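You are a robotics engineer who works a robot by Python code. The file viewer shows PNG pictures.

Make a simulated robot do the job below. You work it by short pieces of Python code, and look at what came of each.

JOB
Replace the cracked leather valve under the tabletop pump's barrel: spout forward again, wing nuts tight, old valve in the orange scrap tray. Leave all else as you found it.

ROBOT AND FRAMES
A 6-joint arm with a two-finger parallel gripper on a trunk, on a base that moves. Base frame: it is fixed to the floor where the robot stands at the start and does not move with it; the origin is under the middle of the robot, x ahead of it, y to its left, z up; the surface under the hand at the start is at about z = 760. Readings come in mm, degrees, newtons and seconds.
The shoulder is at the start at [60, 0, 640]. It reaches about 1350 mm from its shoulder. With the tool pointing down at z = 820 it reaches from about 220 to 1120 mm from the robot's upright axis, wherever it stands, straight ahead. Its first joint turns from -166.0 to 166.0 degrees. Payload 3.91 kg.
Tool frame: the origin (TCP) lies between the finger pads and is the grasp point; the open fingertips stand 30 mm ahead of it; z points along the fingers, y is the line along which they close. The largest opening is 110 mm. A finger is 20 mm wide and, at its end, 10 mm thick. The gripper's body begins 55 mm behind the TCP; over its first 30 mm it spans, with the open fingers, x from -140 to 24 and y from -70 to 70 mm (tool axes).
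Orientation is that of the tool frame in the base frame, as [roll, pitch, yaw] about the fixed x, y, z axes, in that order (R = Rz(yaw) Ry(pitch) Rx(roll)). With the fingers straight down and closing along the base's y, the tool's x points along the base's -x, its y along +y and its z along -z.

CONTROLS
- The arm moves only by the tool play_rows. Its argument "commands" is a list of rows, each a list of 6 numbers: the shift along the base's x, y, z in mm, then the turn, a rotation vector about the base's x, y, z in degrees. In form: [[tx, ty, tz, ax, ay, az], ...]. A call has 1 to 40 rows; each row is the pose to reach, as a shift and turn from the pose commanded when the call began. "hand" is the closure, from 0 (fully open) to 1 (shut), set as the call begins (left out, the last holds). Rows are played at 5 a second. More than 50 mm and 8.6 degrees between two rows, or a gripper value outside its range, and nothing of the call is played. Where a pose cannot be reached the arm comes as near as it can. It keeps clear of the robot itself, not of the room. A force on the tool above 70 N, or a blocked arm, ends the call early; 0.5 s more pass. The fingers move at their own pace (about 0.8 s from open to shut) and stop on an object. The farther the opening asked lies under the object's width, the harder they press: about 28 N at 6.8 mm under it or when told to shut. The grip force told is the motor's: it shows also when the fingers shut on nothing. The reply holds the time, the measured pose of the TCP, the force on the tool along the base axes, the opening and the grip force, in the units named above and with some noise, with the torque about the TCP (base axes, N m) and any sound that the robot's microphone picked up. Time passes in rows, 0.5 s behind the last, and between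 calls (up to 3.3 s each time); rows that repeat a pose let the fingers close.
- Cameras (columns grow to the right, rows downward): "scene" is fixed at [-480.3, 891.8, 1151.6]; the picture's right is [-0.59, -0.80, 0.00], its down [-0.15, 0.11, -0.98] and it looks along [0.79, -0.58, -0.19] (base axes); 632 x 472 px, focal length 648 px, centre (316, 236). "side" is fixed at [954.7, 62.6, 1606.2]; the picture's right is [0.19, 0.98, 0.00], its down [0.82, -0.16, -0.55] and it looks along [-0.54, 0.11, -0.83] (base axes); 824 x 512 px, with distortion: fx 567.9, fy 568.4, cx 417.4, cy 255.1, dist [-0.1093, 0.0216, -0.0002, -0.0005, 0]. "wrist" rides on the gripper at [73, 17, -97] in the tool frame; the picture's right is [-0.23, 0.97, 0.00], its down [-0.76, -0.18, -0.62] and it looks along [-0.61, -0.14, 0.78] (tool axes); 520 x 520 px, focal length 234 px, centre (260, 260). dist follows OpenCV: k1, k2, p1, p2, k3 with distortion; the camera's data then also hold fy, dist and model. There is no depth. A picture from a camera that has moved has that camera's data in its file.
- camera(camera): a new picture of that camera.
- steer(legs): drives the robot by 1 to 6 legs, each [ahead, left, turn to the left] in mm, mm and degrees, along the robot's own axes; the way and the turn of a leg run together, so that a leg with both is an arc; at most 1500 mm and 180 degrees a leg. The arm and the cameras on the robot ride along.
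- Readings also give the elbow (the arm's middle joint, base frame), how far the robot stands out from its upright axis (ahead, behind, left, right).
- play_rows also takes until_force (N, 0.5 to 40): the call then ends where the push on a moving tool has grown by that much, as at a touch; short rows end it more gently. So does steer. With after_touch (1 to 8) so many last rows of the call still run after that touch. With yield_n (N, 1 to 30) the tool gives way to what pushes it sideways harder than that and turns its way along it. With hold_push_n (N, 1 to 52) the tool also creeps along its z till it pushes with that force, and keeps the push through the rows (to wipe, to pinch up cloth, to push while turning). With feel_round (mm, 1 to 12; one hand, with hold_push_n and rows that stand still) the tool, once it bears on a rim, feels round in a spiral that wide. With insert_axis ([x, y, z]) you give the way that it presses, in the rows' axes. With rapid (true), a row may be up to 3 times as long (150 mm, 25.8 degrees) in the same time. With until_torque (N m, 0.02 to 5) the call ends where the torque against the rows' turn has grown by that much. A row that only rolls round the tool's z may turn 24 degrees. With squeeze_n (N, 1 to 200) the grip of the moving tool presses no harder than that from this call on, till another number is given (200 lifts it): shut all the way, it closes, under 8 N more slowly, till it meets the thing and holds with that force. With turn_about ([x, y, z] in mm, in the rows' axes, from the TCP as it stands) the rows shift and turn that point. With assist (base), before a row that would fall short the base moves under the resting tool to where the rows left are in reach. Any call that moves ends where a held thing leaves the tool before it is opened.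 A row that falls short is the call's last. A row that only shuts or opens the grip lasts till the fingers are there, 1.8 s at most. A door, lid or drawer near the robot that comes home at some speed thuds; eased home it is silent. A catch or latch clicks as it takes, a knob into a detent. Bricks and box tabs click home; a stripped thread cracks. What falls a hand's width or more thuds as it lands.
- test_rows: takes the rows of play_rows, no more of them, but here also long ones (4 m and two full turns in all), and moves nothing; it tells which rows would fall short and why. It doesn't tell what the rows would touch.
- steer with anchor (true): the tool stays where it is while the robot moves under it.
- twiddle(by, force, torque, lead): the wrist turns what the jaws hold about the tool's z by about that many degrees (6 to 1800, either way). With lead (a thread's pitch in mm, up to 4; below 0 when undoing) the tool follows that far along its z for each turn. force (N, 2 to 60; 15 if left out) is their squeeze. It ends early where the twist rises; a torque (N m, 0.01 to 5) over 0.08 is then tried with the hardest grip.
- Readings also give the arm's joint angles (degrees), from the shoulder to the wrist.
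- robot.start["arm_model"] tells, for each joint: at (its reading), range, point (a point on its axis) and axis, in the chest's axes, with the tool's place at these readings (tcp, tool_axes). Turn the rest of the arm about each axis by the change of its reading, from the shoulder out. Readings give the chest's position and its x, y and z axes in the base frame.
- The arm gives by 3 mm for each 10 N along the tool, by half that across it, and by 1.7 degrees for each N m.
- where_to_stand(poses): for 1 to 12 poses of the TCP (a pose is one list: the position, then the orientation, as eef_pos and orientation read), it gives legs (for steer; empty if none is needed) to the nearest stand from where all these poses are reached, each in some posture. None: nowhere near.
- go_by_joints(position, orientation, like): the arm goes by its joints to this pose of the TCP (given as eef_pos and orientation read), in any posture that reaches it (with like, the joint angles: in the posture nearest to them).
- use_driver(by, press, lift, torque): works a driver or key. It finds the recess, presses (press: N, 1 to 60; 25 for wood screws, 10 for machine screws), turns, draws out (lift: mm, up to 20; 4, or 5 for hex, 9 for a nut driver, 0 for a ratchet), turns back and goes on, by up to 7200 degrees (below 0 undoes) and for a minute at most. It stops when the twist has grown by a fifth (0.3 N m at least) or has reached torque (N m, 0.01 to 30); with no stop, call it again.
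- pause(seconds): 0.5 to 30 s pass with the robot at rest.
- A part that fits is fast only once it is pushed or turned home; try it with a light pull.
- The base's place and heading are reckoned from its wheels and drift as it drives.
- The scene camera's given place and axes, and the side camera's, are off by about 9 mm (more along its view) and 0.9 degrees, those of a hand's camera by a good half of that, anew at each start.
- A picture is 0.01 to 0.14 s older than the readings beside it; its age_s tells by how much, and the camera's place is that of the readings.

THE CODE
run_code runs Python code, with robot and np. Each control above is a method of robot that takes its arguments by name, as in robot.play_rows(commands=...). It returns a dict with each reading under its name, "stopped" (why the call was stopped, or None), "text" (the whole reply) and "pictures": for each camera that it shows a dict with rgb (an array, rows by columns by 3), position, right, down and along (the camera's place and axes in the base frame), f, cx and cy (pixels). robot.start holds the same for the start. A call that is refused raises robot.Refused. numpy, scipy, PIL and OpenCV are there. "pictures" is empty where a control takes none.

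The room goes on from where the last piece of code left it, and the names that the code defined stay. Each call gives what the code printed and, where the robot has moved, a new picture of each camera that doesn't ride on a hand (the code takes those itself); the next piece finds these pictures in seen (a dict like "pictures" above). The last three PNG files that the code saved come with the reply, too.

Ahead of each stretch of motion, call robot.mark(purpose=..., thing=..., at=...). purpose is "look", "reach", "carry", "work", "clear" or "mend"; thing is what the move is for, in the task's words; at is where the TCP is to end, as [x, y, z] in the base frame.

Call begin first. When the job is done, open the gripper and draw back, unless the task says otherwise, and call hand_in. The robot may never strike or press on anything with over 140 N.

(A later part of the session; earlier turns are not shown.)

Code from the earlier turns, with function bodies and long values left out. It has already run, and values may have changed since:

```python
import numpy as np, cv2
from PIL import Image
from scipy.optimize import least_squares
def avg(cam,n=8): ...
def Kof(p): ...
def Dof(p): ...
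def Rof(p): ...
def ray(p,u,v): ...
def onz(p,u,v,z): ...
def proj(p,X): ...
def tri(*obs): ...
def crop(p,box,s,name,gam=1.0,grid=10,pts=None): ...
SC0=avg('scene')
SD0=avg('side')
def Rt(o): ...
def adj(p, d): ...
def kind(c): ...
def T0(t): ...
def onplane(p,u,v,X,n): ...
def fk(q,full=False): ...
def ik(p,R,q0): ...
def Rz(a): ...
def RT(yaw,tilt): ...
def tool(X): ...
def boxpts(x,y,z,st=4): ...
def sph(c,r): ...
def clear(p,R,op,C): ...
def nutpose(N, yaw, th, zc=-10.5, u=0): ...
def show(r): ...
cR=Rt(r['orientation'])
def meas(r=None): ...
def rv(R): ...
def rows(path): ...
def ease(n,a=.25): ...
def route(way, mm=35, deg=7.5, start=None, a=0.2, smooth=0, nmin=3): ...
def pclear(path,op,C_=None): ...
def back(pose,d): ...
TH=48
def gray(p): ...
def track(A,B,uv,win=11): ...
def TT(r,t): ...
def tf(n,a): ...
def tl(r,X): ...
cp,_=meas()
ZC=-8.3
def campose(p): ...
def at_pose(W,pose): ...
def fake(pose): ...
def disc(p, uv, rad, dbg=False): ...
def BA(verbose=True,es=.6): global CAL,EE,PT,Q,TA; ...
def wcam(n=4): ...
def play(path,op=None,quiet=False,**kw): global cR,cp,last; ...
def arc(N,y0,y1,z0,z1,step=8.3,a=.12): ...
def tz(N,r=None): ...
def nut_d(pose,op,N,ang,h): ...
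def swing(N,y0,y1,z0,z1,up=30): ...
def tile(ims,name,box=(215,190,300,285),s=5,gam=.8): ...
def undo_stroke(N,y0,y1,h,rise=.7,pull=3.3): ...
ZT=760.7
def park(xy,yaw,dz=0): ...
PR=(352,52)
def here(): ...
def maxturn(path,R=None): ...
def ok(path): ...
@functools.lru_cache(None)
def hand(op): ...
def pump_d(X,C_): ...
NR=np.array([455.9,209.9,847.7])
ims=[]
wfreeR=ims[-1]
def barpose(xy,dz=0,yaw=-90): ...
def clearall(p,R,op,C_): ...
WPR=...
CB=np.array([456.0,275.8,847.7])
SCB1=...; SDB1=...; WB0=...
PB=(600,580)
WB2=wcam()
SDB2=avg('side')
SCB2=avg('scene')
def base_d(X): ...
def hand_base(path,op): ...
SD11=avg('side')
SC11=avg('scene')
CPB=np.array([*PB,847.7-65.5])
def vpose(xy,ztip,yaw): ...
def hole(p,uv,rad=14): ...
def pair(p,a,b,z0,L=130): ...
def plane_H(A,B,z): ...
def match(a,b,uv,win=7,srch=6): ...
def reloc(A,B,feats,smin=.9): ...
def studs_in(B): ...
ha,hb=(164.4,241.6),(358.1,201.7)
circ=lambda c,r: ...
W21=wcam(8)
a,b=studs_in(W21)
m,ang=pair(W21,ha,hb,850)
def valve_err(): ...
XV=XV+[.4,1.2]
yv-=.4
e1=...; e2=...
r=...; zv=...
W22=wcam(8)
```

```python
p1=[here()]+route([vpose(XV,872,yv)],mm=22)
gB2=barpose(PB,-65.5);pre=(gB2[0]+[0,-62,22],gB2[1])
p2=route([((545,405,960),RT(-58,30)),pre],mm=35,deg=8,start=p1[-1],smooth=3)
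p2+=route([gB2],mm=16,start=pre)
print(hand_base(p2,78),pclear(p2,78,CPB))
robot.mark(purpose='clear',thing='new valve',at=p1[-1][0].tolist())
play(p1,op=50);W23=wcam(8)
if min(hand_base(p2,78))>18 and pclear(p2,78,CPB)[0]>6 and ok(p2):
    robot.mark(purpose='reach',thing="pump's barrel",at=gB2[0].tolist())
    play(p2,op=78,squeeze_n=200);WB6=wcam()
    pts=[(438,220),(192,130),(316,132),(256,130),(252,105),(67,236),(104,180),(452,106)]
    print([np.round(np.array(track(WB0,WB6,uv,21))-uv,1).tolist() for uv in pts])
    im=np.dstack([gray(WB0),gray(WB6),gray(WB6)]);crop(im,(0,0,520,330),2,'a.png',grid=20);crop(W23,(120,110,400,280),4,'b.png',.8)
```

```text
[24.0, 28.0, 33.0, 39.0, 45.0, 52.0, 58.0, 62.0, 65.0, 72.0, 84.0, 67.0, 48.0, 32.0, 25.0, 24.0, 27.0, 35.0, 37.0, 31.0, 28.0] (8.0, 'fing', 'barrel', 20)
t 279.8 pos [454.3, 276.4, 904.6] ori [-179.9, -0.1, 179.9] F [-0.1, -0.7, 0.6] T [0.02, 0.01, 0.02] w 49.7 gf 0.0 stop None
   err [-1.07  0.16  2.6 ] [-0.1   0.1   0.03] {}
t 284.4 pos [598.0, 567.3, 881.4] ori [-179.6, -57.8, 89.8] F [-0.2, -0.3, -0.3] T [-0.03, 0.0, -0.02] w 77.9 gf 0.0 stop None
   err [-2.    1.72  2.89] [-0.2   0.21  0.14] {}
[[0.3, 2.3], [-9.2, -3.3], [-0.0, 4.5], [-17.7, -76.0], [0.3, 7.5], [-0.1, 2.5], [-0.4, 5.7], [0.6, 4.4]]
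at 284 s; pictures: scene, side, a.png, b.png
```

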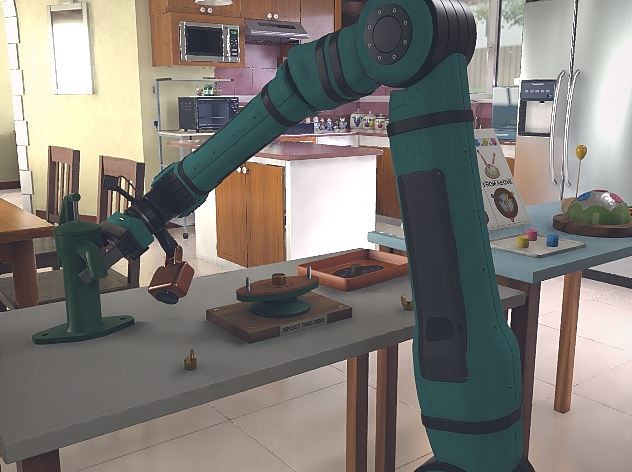

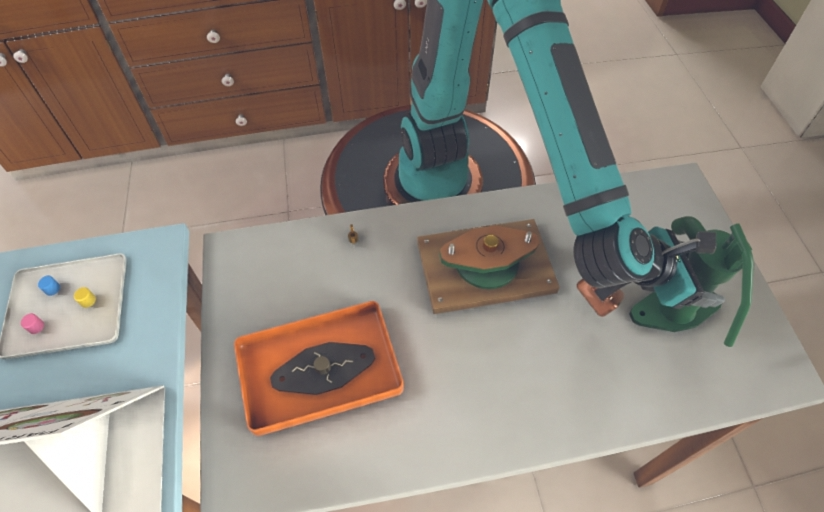

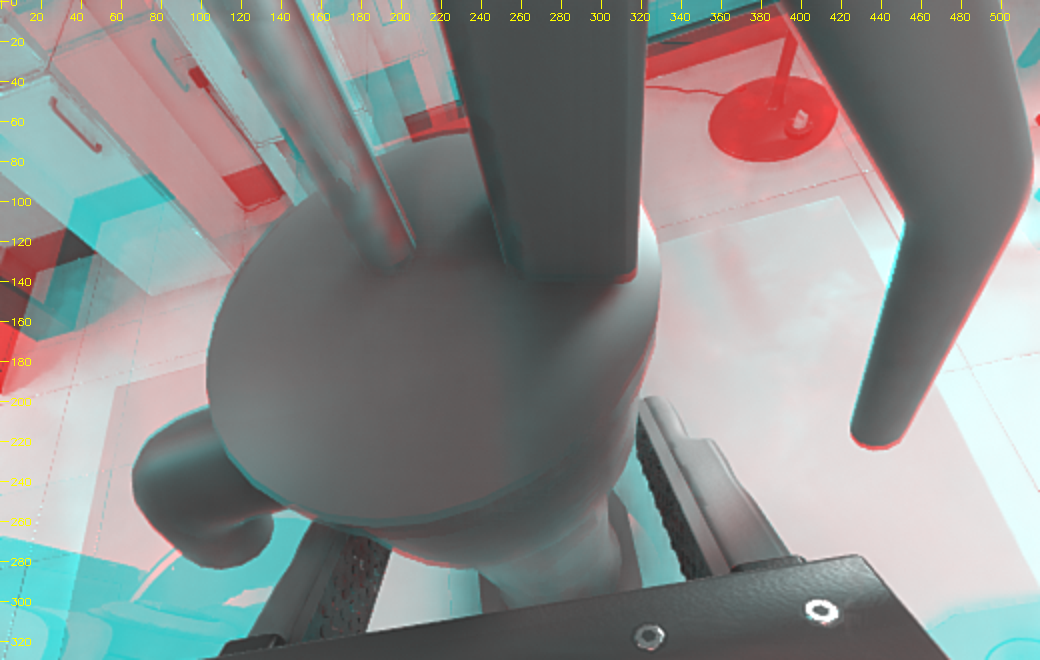

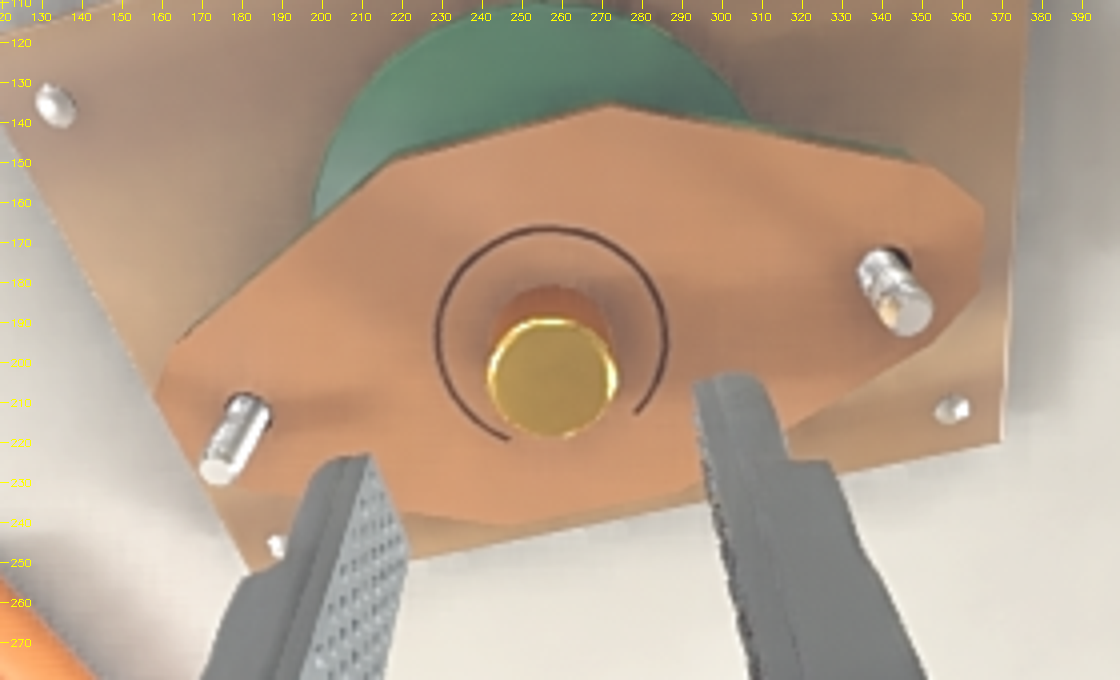

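```python
r=play([here()]*2,op=0,squeeze_n=200)
XB=CB[:2]+[0,1.4]
robot.mark(purpose='carry',thing="pump's barrel",at=barpose(XB)[0].tolist())
path=[barpose(PB,z) for z in (-63.5,-60)]
path+=route([barpose(PB,10),barpose((540,450),62),barpose(XB,75),barpose(XB,36)],mm=24,smooth=1.5,a=.2,start=path[-1])+[barpose(XB,z) for z in (32,30,30)]
print(len(path),min(hand_base(path,56)))
if r['gripper_force']>26 and ok(path):
    play(path);WB7=wcam();SDB7=avg('side',12);SCB7=avg('scene',12)
    tile([SCB2,SCB7],'a.png',(230,245,325,305),7,.6);tile([SDB2,SDB7],'b.png',(432,205,548,280),6,.7)
    im=np.dstack([gray(WB2),gray(WB7),gray(WB7)]);crop(im,(0,0,520,400),2,'c.png',grid=20)
```

```text
t 285.2 pos [598.4, 567.9, 879.3] ori [-179.6, -57.8, 89.8] F [0.8, 0.7, 0.1] T [-0.06, -0.18, 0.17] w 55.8 gf 28.0 stop None
   err [-1.6   2.32  0.79] [-0.2   0.21  0.14] {'mean force': [0.14, -0.13, -0.13]}
28 30.0
t 291.0 pos [455.4, 263.8, 977.0] ori [-179.9, -58.2, 89.9] F [0.1, -0.4, -16.7] T [-0.18, -0.06, 0.01] w 55.8 gf 28.0 stop None
   err [-0.6   1.02  2.99] [ 0.2   0.05 -0.02] {}
at 291 s; pictures: scene, side, a.png, b.png, c.png
```

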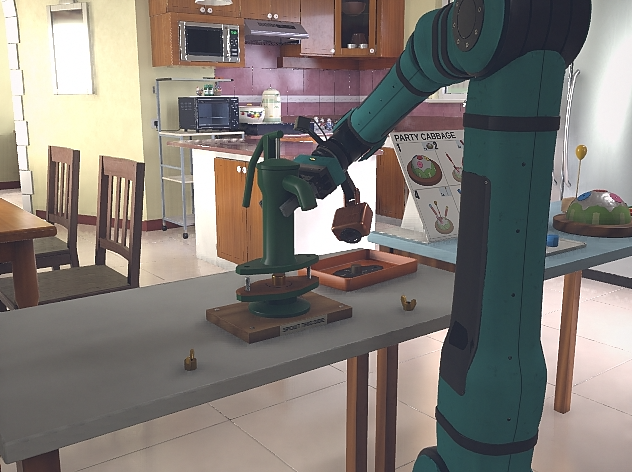

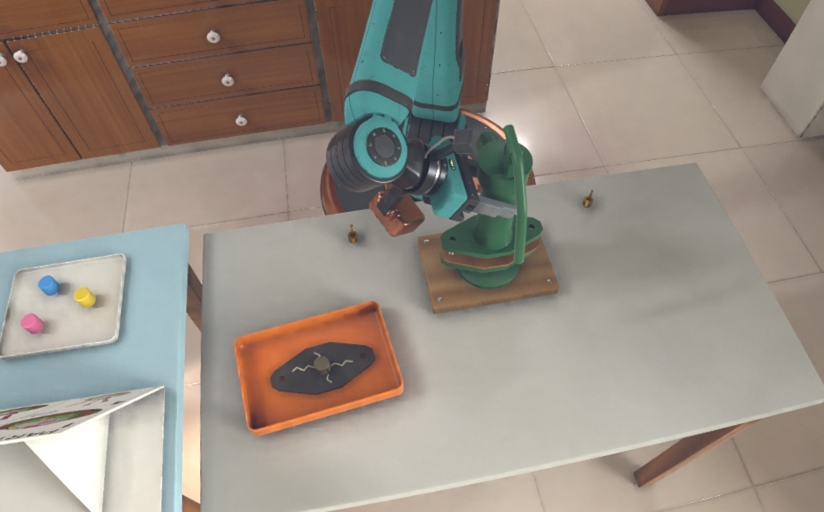

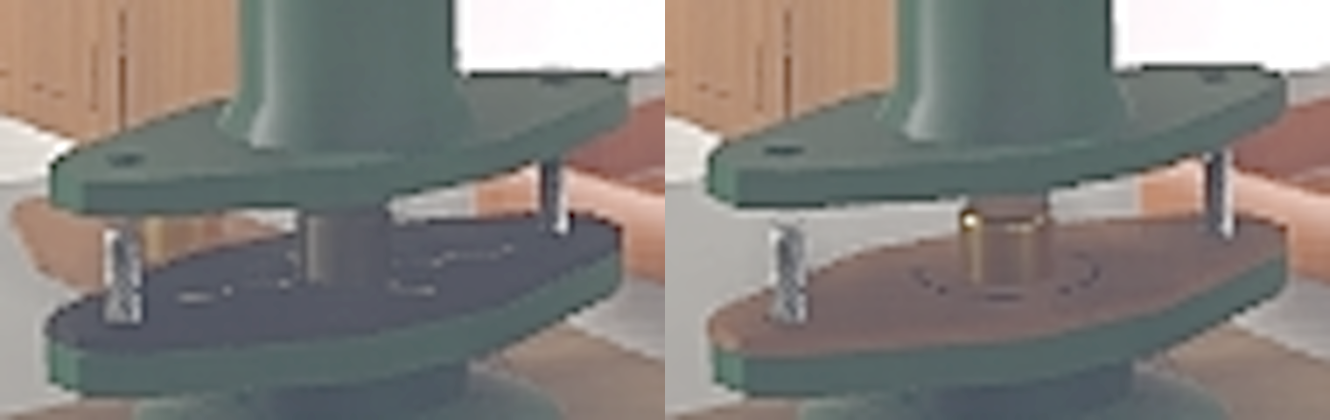

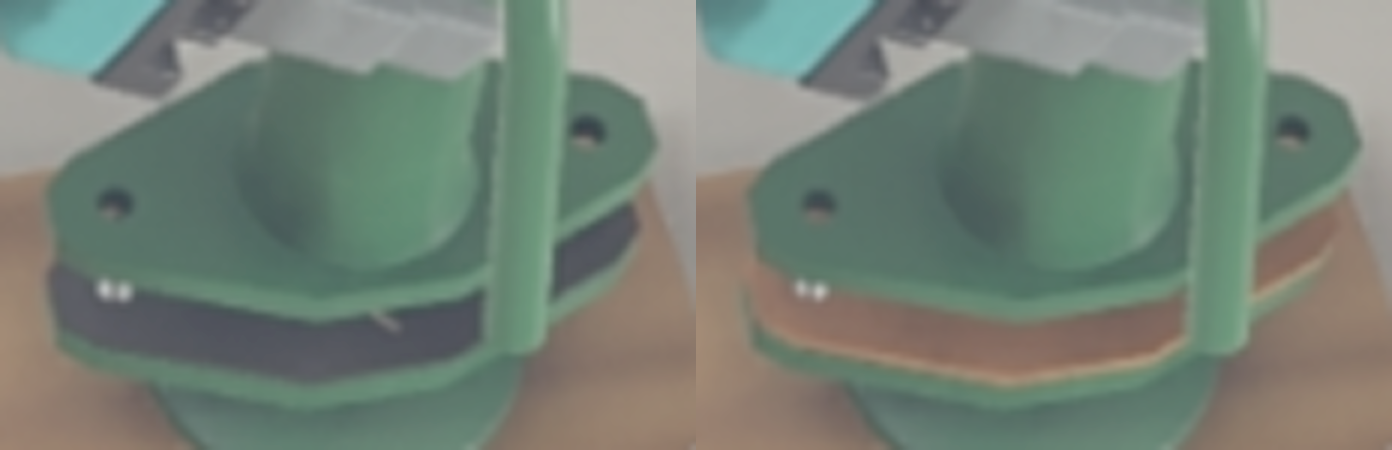

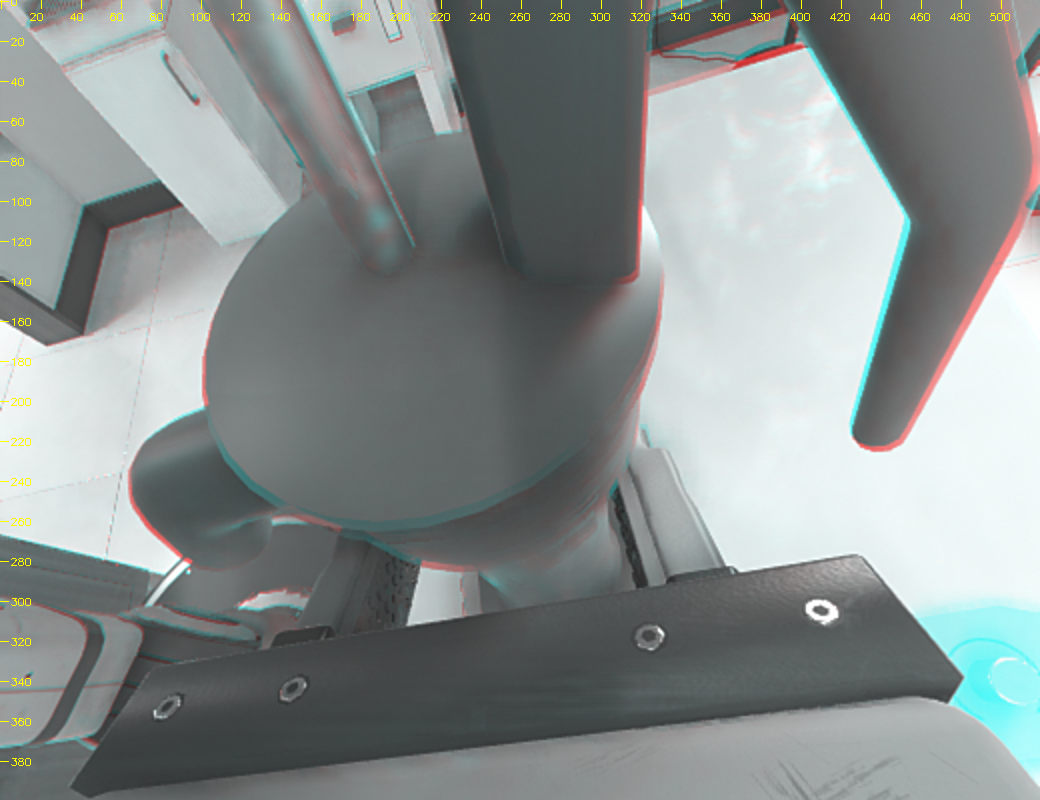

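```python
sc,sd=Q['sc'],Q['sd']
def darkc(p,uv,rx,ry):
    g_=p['rgb'].astype(float);f=g_[...,1] if ry<2.5 else g_[...,1]-g_[...,0];u,v=uv
    for _ in range(5):
        yy,xx=np.mgrid[int(v)-8:int(v)+9,int(u)-8:int(u)+9];rr=np.hypot((xx-u)/rx,(yy-v)/ry);bg=np.median(f[yy,xx][(rr>.85)&(rr<1.15)]);d=bg-f[yy,xx]
        wt=np.clip(d/np.percentile(d[rr<.6],50 if ry>2.5 else 90),0.15,1)-.15;wt*=rr<1;u,v=(wt*xx).sum()/wt.sum(),(wt*yy).sum()/wt.sum()
    return u,v
def holes(SC,SD,guess):
    out=[];uvs=[]
    for g_ in guess:
        a=darkc(SC,proj(sc,g_),4.2,1.9);b=darkc(SD,proj(sd,g_),5,4.6);X,e=tri((sc,*a),(sd,*b));out.append(X);uvs.append((a,b));print(X,e,np.round(a,2),np.round(b,2))
    return np.array(out),uvs
H2,u2=holes(SCB2,SDB2,[[455,341.5,866],[455,211,866]]);H7,u7=holes(SCB7,SDB7,[[455,343,868],[456,212.5,868]])
def strip(items,name,s=20,r=9):
    out=[]
    for p,uv,pts in items:
        u,v=int(uv[0]),int(uv[1]);im=cv2.resize(p['rgb'][v-r:v+r,u-r:u+r],None,fx=s,fy=s,interpolation=cv2.INTER_CUBIC);im=np.ascontiguousarray((255*(im/255.)**.7).astype(np.uint8))
        for q in np.atleast_2d(pts): cv2.circle(im,(int((q[0]-u+r+.5)*s),int((q[1]-v+r+.5)*s)),2,(255,0,0),-1)
        out.append(im)
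    Image.fromarray(np.vstack([np.hstack(out[i:i+4]) for i in range(0,len(out),4)])).save(name)
it=[(I,proj(c,X),proj(c,circ(X,4.5))) for X in H7 for I,c in ((SCB7,sc),(SDB7,sd))]
it+=[(I,proj(c,X-[0,0,10]),proj(c,circ(X,2.7)+circ(X-[0,0,23.5],4))) for X in (PT['studL'],PT['studR']) for I,c in ((SC11,sc),(SD11,sd))]
it+=[(I,proj(c,X-[0,0,5]),proj(c,circ(X,4.2)+circ(X,9)+circ(X-[0,0,12],9))) for X in (PT['studL'],PT['studR']) for I,c in ((SC0,sc),(SD0,sd))]
strip(it,'a.png',18)
```

```text
[455.46 340.15 864.18] [0.07 0.07] [247.6  267.44] [529.47 226.85]
[456.73 209.8  866.23] [0.5 0.5] [308.47 255.46] [450.76 238.66]
[457.58 341.31 866.41] [0.12 0.12] [246.46 266.02] [530.87 227.01]
[458.79 210.85 867.34] [0.07 0.07] [307.64 254.68] [452.05 239.37]
at 291 s; pictures: a.png
```

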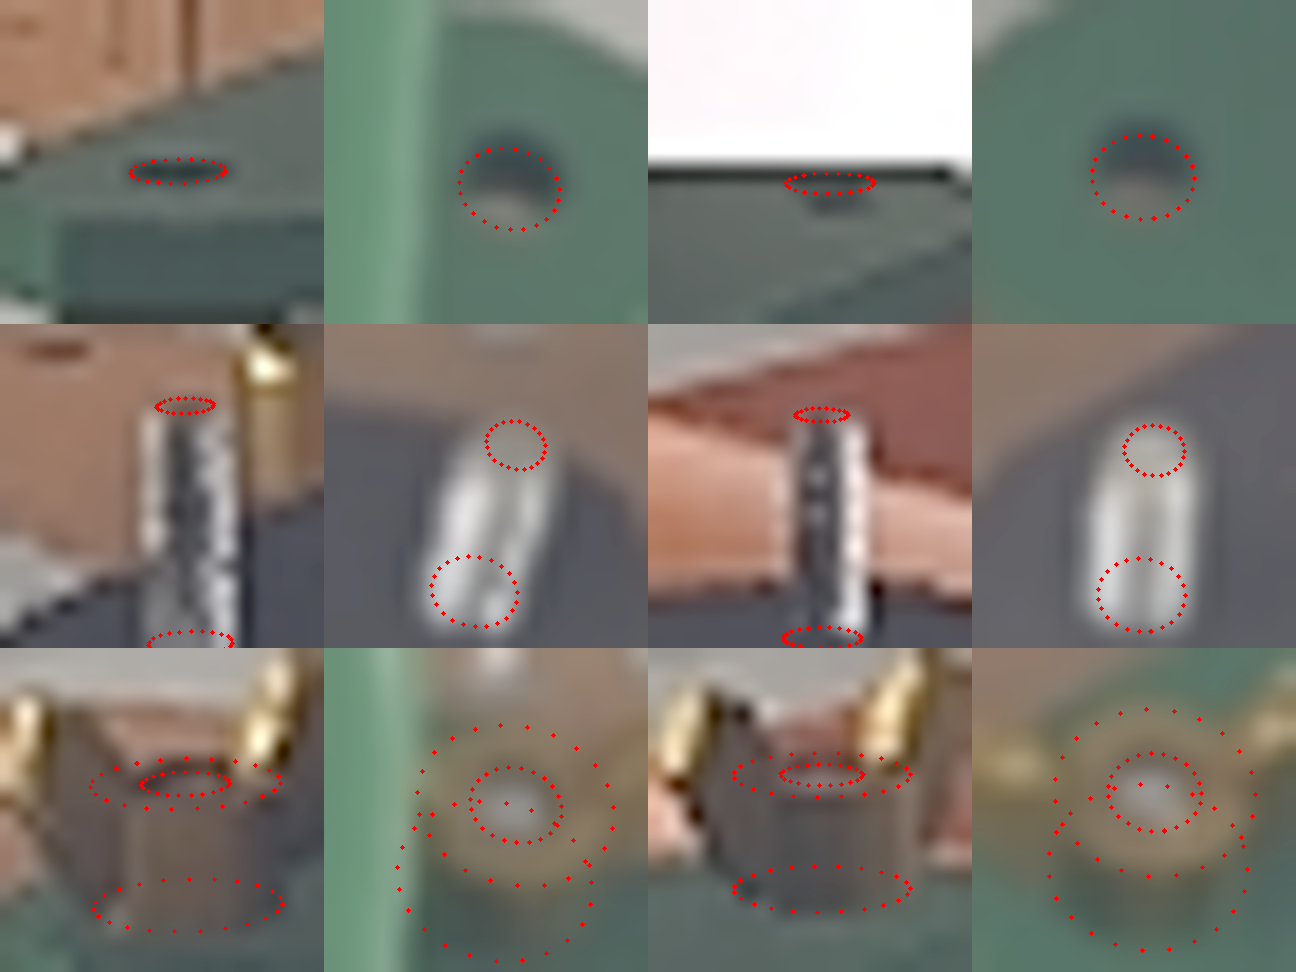

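```python
STUD=np.array([[454.7,342.1],[455.3,211.5]])
H7c=np.array([[456.75,341.7,866.4],[457.1,211.6,866.1]])
def shift_at(A,B,uv,d0,wx,wy):
    # subpixel shift of a small patch, on the green-minus-red and green channels
    f=lambda p:cv2.GaussianBlur(p['rgb'].astype(np.float32),(0,0),.6)
    a=cv2.getRectSubPix(f(A),(wx,wy),tuple(map(float,uv)));b=f(B);a=a-a.mean((0,1));best=[]
    for dx in np.arange(-2.5,2.5,.1):
        for dy in np.arange(-2.5,2.5,.1):
            q=cv2.getRectSubPix(b,(wx,wy),(float(uv[0]+d0[0]+dx),float(uv[1]+d0[1]+dy)));q=q-q.mean((0,1));best.append(((a*q).sum()/np.sqrt((a*a).sum()*(q*q).sum()),d0[0]+dx,d0[1]+dy))
    return max(best)
def barrel_err(d):
    SD_,SC_=avg('side',12),avg('scene',12);obs=[]
    ctr=H7c.mean(0)
    for cam,A,B,X,wx,wy in ((sd,SDB7,SD_,H7c[0],9,9),(sd,SDB7,SD_,H7c[1],11,11),(sd,SDB7,SD_,ctr+[20,-8,0],35,19),(sc,SCB7,SC_,H7c[0],9,5),(sc,SCB7,SC_,H7c[0]+[-12,10,-2],13,7),(sc,SCB7,SC_,ctr+[-20,28,4],25,13)):
        s,dx,dy=shift_at(A,B,proj(cam,X),proj(cam,X+d)-proj(cam,X),wx,wy);obs.append((cam,X,np.array([dx,dy]),s))
    sol=least_squares(lambda t:np.concatenate([(proj(c,X+t)-proj(c,X)-m)/.15 for c,X,m,s in obs]),d,loss='soft_l1')
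    print('shift',sol.x,[round(float(o[3]),2) for o in obs],sol.fun*.15);Hn=H7c+sol.x;print('stud-hole',(STUD-Hn[:,:2]).ravel(),Hn[:,2])
    strip([(I,proj(c,X),proj(c,circ(X,4.5))) for X in Hn for I,c in ((SC_,sc),(SD_,sd))],'a.png',18);crop(SC_,(230,245,325,305),10,'b.png',.6)
    return (STUD-Hn[:,:2]).mean(0)
XB=XB+[-1.8,.2]
play([barpose(XB,z) for z in (27,25,24.5,24.5)])
e=barrel_err(np.array([-1.8,.2,-5.5]))
```

```text
t 291.9 pos [453.6, 264.1, 969.0] ori [-179.9, -58.2, 89.8] F [-0.1, -0.8, -16.4] T [-0.27, -0.08, 0.04] w 55.8 gf 28.2 stop None
   err [-0.6   1.12  0.49] [ 0.2   0.05 -0.12] {}
shift [-2.03  0.29 -5.74] [1.0, 0.98, 1.0, 0.95, 0.98, 0.99] [-0.11  0.06  0.12 -0.14  0.    0.06  0.13 -0.03 -0.17 -0.13  0.03  0.17]
stud-hole [-0.02  0.11  0.23 -0.39] [860.66 860.36]
at 292 s; pictures: scene, side, a.png, b.png
```

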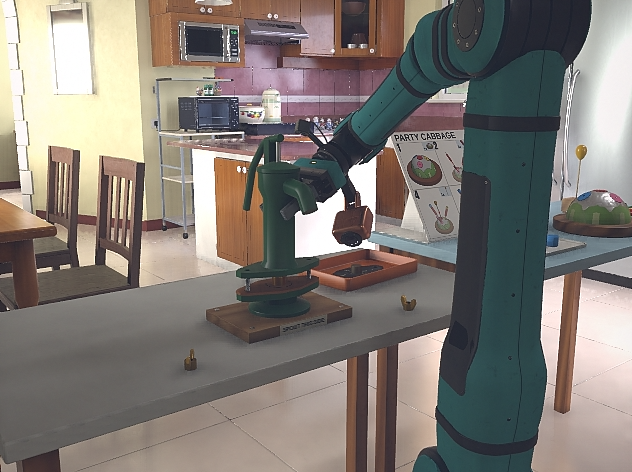

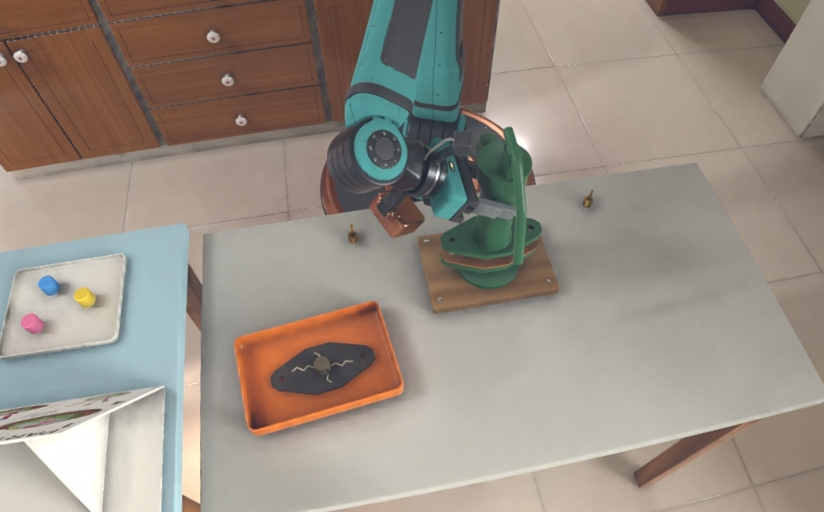

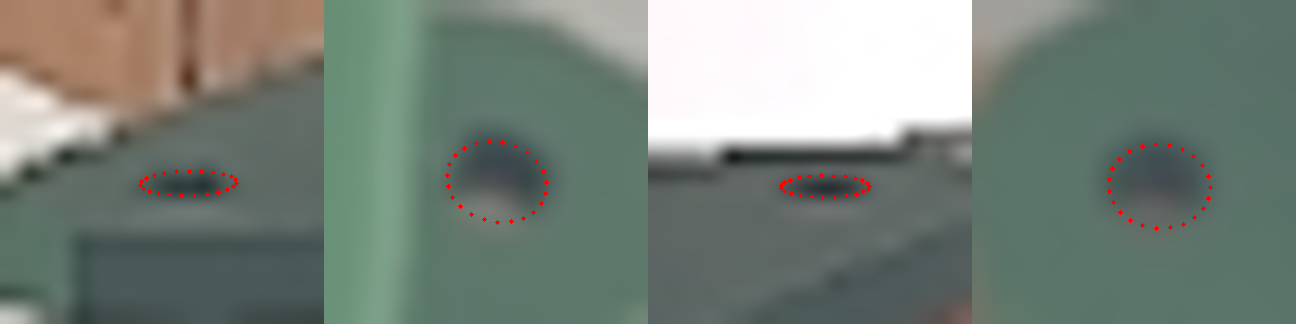

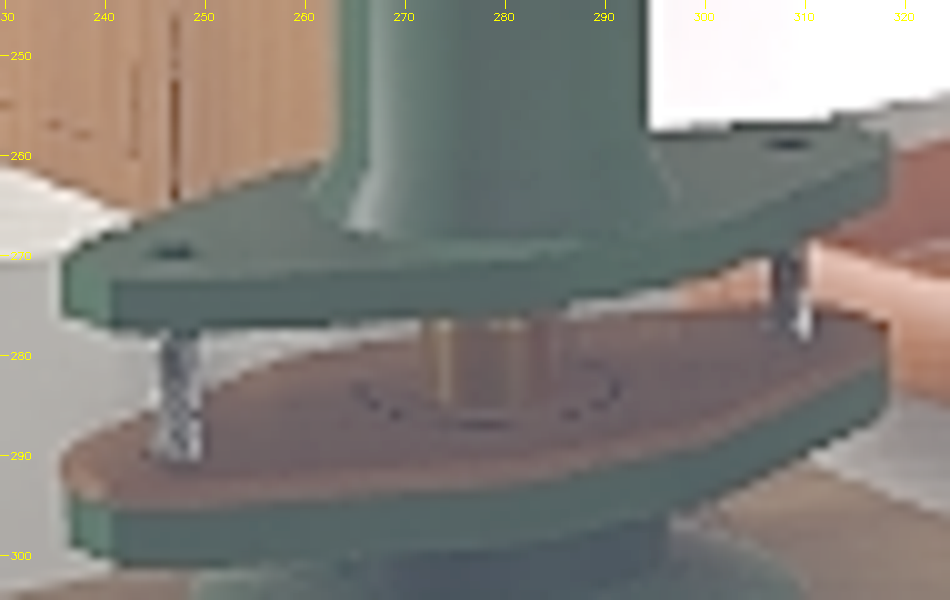

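```python
XB=XB+[.3,-.1]
r=play([barpose(XB,z) for z in (23,21.5,20,18.5,17,16)])
if r['contact_force'][2]<-12:
    r=play([barpose(XB,z) for z in (13,9,5,2,0,-2,-3.5,-4)])
SDB8=avg('side',12);SCB8=avg('scene',12)
tile([SCB1,SCB8],'a.png',(230,245,325,305),7,.6);tile([SDB1,SDB8],'b.png',(432,205,548,280),6,.7)
```

```text
t 293.6 pos [453.7, 263.4, 961.3] ori [-180.0, -58.2, 90.0] F [0.1, -0.6, -16.4] T [-0.2, -0.06, -0.02] w 55.8 gf 27.7 stop None
   err [-0.8   0.52  1.29] [ 0.2  0.  -0. ] {}
t 295.2 pos [453.5, 263.5, 946.1] ori [-180.0, -57.8, 90.0] F [0.2, 3.3, -4.6] T [-0.32, -0.01, -0.02] w 55.8 gf 28.2 stop None
   err [-1.    0.62  6.09] [-0.2  0.  -0. ] {}
at 295 s; pictures: scene, side, a.png, b.png
```

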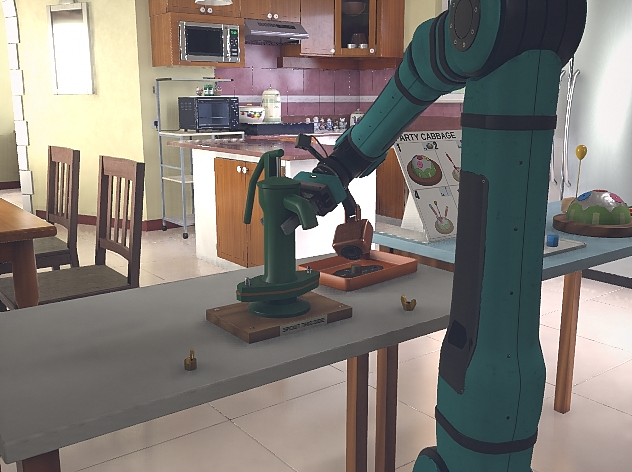

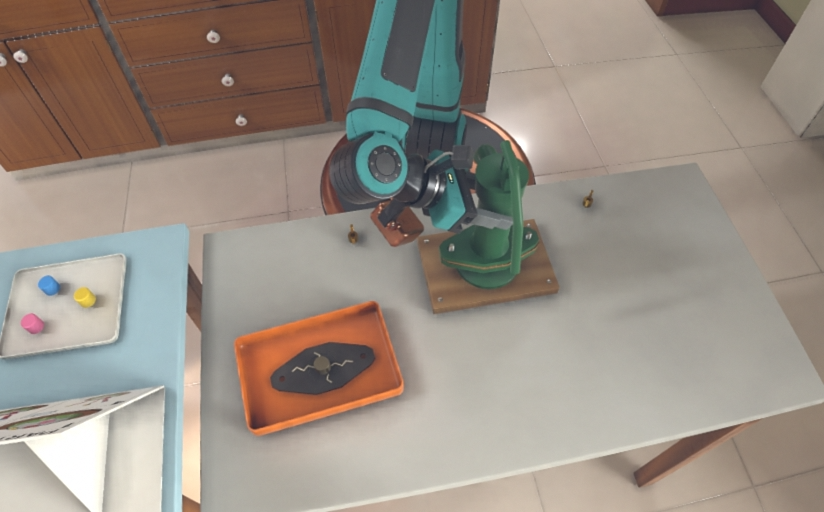

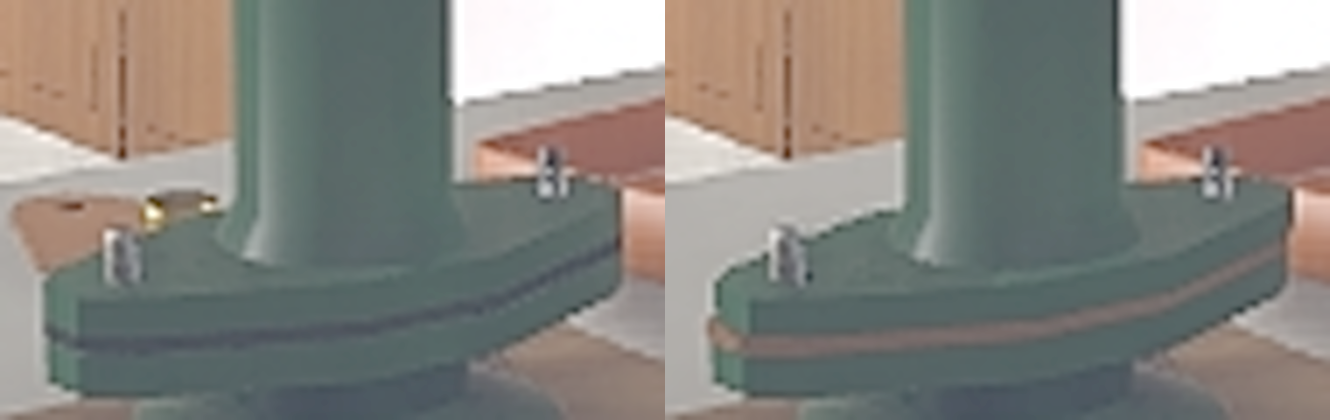

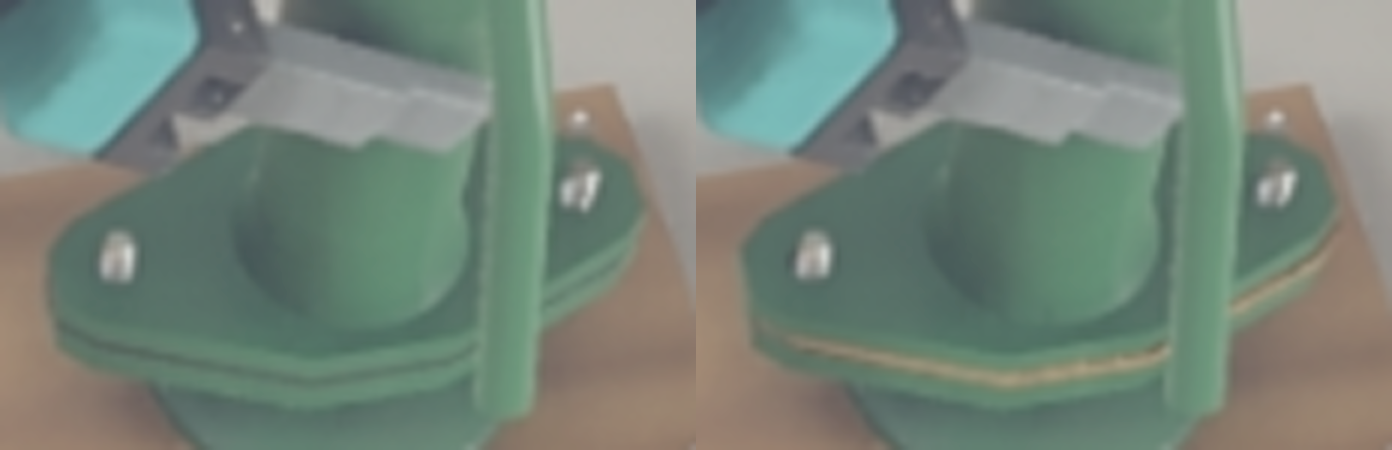

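```python
nr=onz(WPR,262.7,230.3,ZT+11);print('right nut from the picture on leaving',nr)
p1=[barpose(XB,-3)]+route([(barpose(XB)[0]+[0,-62,12],cR.copy())],mm=18,start=barpose(XB,-2))
YP=-168;hov=(park(PR,YP)[0]-34*RT(YP,20)[:,2],RT(YP,TH))
p2=route([((385,105,925),RT(-128,53)),hov],mm=35,deg=8,start=p1[-1],smooth=2)
print(pclear(p1,78,CB),pclear(p2,78,CB),ik(*hov,np.array([56,-17,144,60,56,68.])).round(0))
if pclear(p2,78,CB)[0]>15 and ok(p1+p2+[park(PR,YP)]):
    robot.mark(purpose='clear',thing="pump's barrel",at=p1[-1][0].tolist())
    play([here()]+p1,op=78);W24=wcam()
    robot.mark(purpose='reach',thing='right wing nut',at=park(PR,YP)[0].tolist())
    play(p2,op=36);W25=wcam(8)
    crop(W25,(210,180,310,280),8,'a.png',.9,pts=proj(W25,circ(np.array([*PR,ZT+11]),9)));crop(W24,(215,170,345,310),6,'b.png',.7)
```

```text
right nut from the picture on leaving [352.68  52.5  771.7 ]
(8.0, 'fing', 'barrel', 0) (31.9, 'fing', 'barrel', 0) [ 56. -21. 143.  58.  54.  77.]
t 298.4 pos [454.3, 201.3, 956.6] ori [-179.8, -57.9, 89.8] F [0.5, -0.3, 0.2] T [0.05, 0.0, -0.03] w 77.7 gf 0.1 stop None
   err [-0.2   0.42  0.59] [-0.1   0.11 -0.03] {}
t 301.5 pos [324.7, 46.4, 824.4] ori [-179.9, -48.0, 12.1] F [0.9, 0.2, 0.3] T [0.01, -0.03, -0.01] w 36.7 gf 0.2 stop None
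   err [-0.66  0.06  1.55] [0.07 0.01 0.17] {}
at 301 s; pictures: scene, side, a.png, b.png
```

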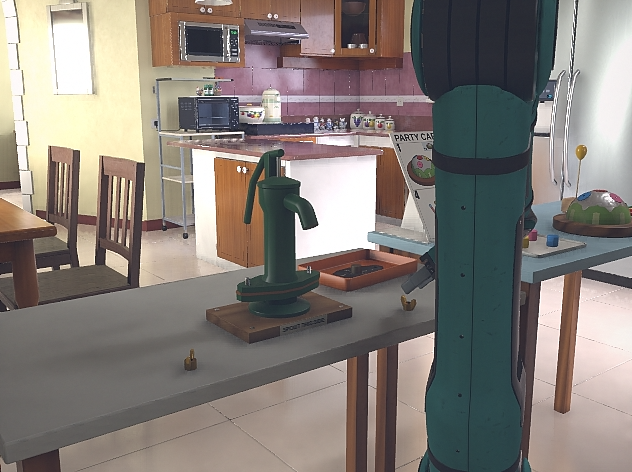

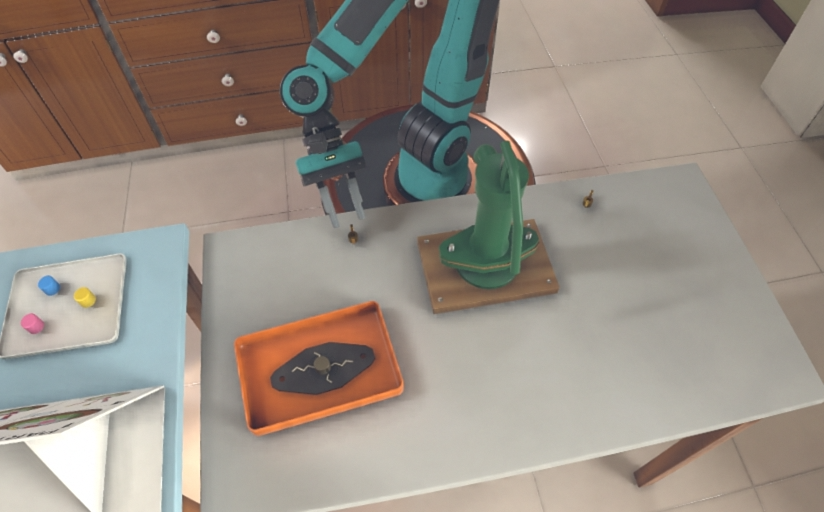

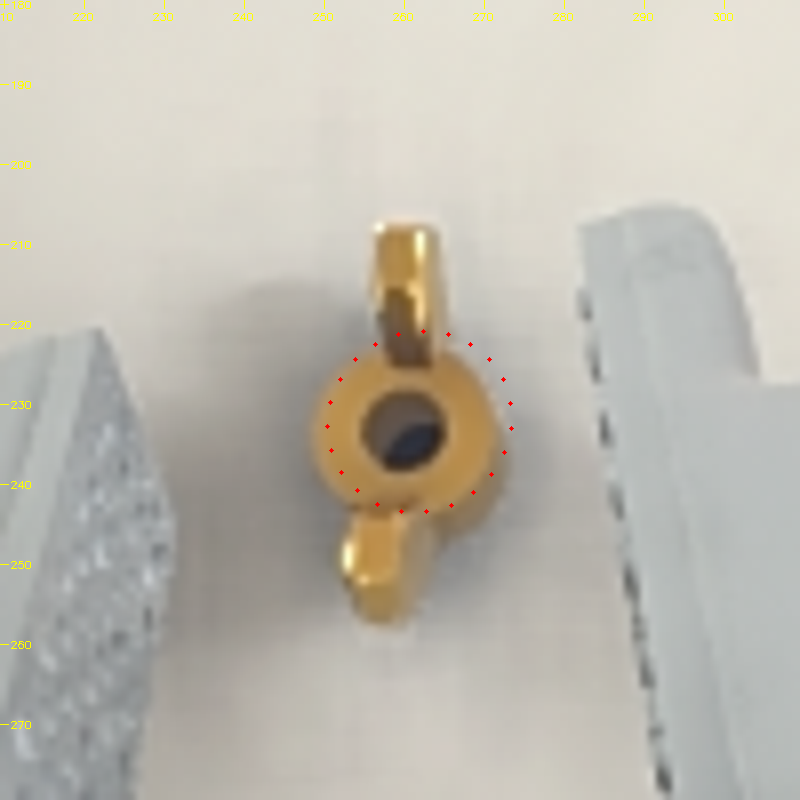

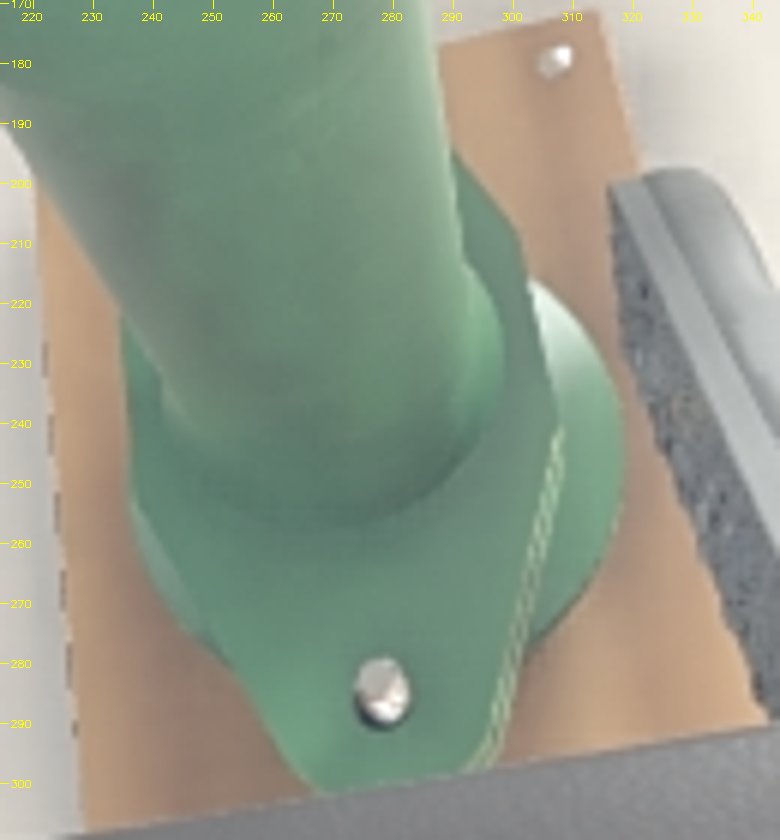

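```python
imsR=ims
PR2=onz(W25,259.9,233.3,ZT+11)[:2];print(PR2)
r=play(route([park(PR2,YP,.3)],mm=12));wa=wcam()
if np.linalg.norm(r['contact_force'])<3:
    r=play([here()],op=0);WNR=wcam(8)
    tile([wa,WNR,wfreeR],'a.png');crop(imsR[0],(0,0,520,400),2,'b.png',.8,grid=20,pts=proj(imsR[0],NR))
```

```text
[351.07  53.49]
t 302.5 pos [335.3, 50.5, 793.2] ori [-179.9, -48.0, 11.9] F [-0.1, -0.1, 0.2] T [0.03, -0.01, -0.05] w 36.7 gf 0.0 stop None
   err [-0.51  0.25  1.99] [ 0.07  0.01 -0.03] {}
t 303.3 pos [335.6, 50.3, 793.0] ori [-179.9, -48.0, 11.8] F [0.5, 0.8, 0.1] T [0.02, 0.01, -0.01] w 16.3 gf 28.1 stop None
   err [-0.21  0.05  1.79] [ 0.07  0.01 -0.13] {'mean force': [-0.22, -0.12, 0.03]}
at 303 s; pictures: scene, side, a.png, b.png
```

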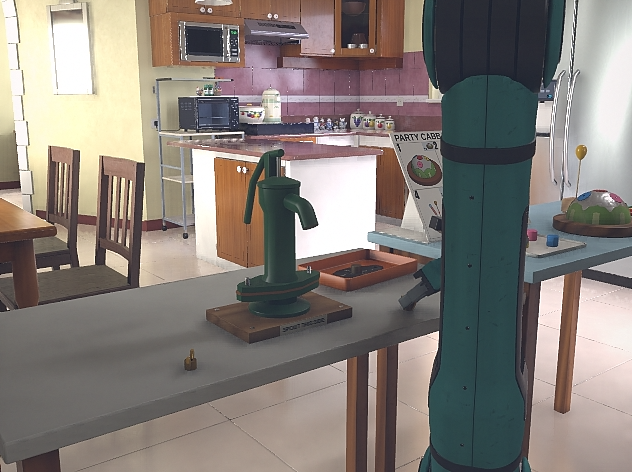

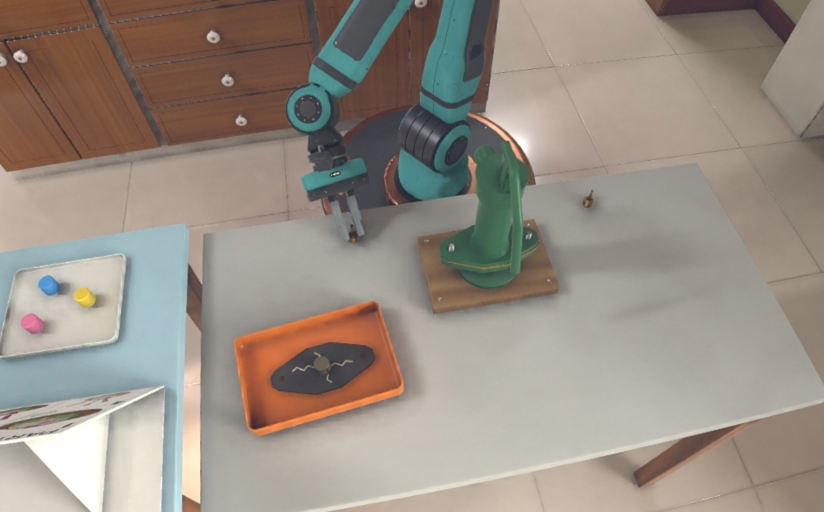

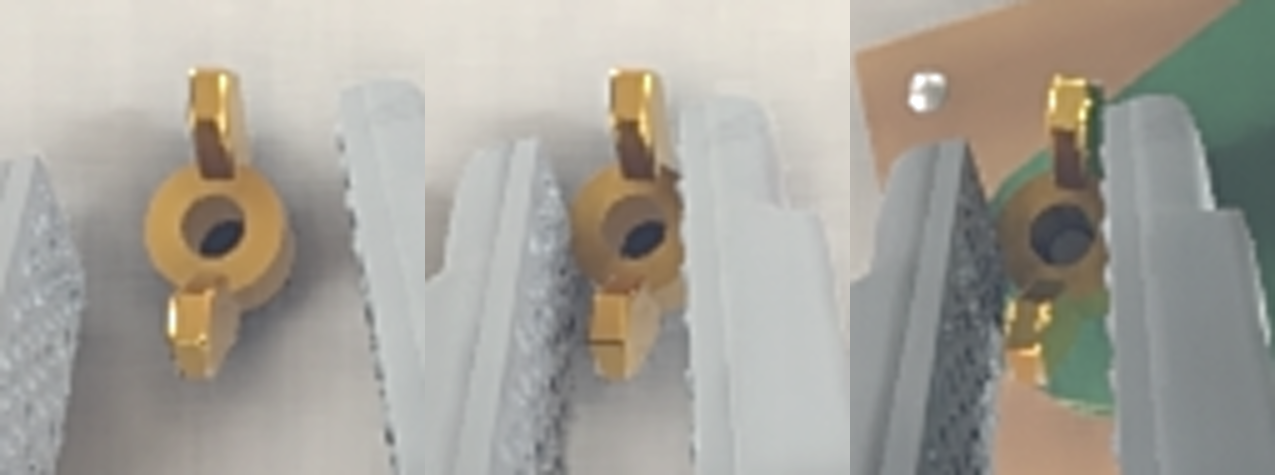

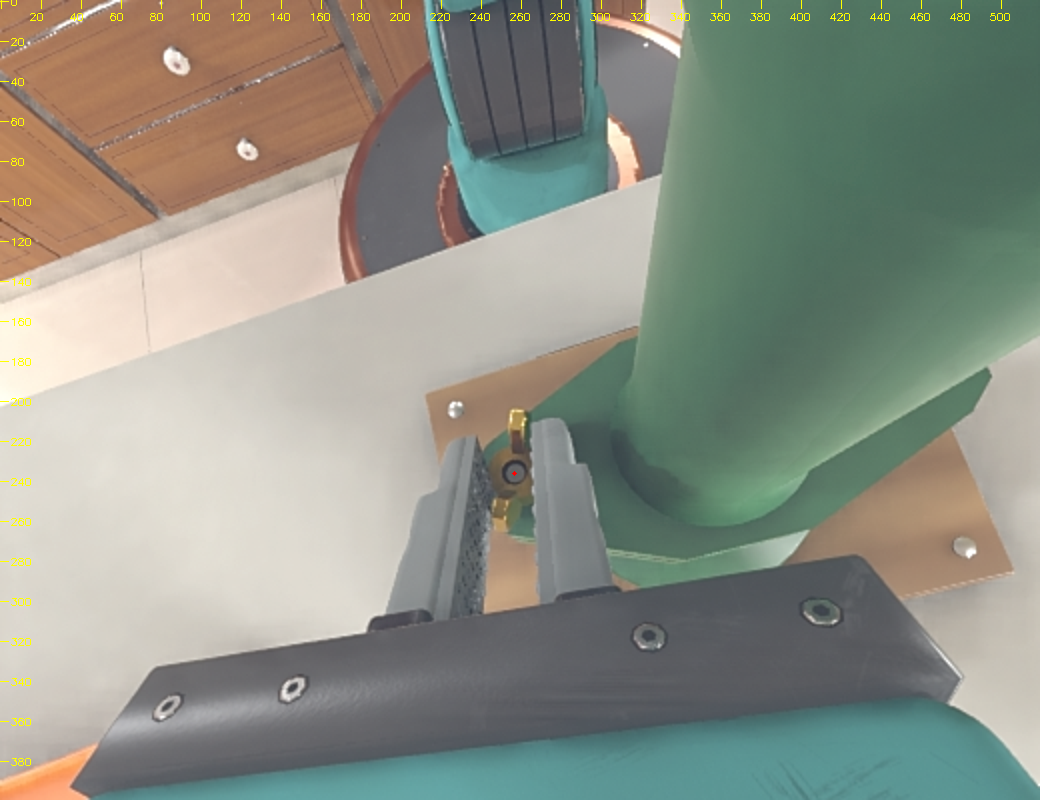

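```python
def inhand(W,uv):
    # the hub top's centre in the tool frame
    p,R=W['pose'];z=(p+R@np.array([-10,0,30.]))[2]+8.3;return R.T@(onz(W,*uv,z)-p)
def held(N,yaw,h,t): R=RT(yaw,TH);return N+np.array([0,0,h])-R@t,R
tR=inhand(WNR,(256.8,235.2));print(tR,held(NR,-5,0,tR)[0]-nutpose(NR,-5,TH,ZC)[0])
FR=dict(tNR=((213,197),778.9),sNR=((228,204),780),sFL=((482,273),780),tFL=((506,285),778.9))
path=route([park(PR2,YP,45),park((365,75),-140,85),nutpose(NR+[-20,-60,0],-70,TH,ZC+42),held(NR+[0,-4,0],-9,36,tR),held(NR,-5,19,tR)],mm=22,deg=8.2,smooth=1,a=.1)+[held(NR,-5,z,tR) for z in (15.5,14,14)]
print(len(path),pclear(path[2:],16),maxturn(path))
def nut_err(N,t,ref,F,uvs):
    W=wcam(8);s=reloc(ref,W,F,.85)(onz(ref,*uvs,N[2]));n=cp+cR@t;print('stud',s,'stud-nut',s-n)
    crop(W,(235,215,280,260),16,'a.png',.6,pts=proj(W,circ(s,2.9)+circ(n,4.1)+circ(n-[0,0,11.5],4.1)));return (s-n)[:2]
if pclear(path[2:],16)[0]>8 and ok(path):
    robot.mark(purpose='carry',thing='right wing nut',at=held(NR,-5,5,tR)[0].tolist())
    play(path);uvR=disc(imsR[0],(257.5,236.5),6.5);print(uvR)
    e=nut_err(NR,tR,imsR[0],FR,uvR);crop(avg('scene'),(285,235,335,285),12,'b.png',.6)
```

```text
[-3.47  0.22 24.84] [ 0.52 -0.26  0.  ]
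27 (13.1, 'body', 'handle', 21) 163.0
t 308.9 pos [470.5, 209.2, 883.6] ori [179.9, -48.3, 174.8] F [-0.2, -0.3, -0.1] T [0.05, 0.02, -0.01] w 16.3 gf 28.4 stop None
   err [-1.46  0.92  2.69] [ 0.09  0.29 -0.27] {}
(np.float64(257.3387694588584), np.float64(236.39193053055172))
[('tNR', 1.0), ('sNR', 0.97), ('sFL', 0.97), ('tFL', 0.97)] [0.   0.01 0.16 0.18] [-0.27 -1.43  1.28  0.05 -0.11 -0.15]
stud [457.82 210.5  848.6 ] stud-nut [  1.92   0.6  -13.1 ]
at 309 s; pictures: scene, side, a.png, b.png
```

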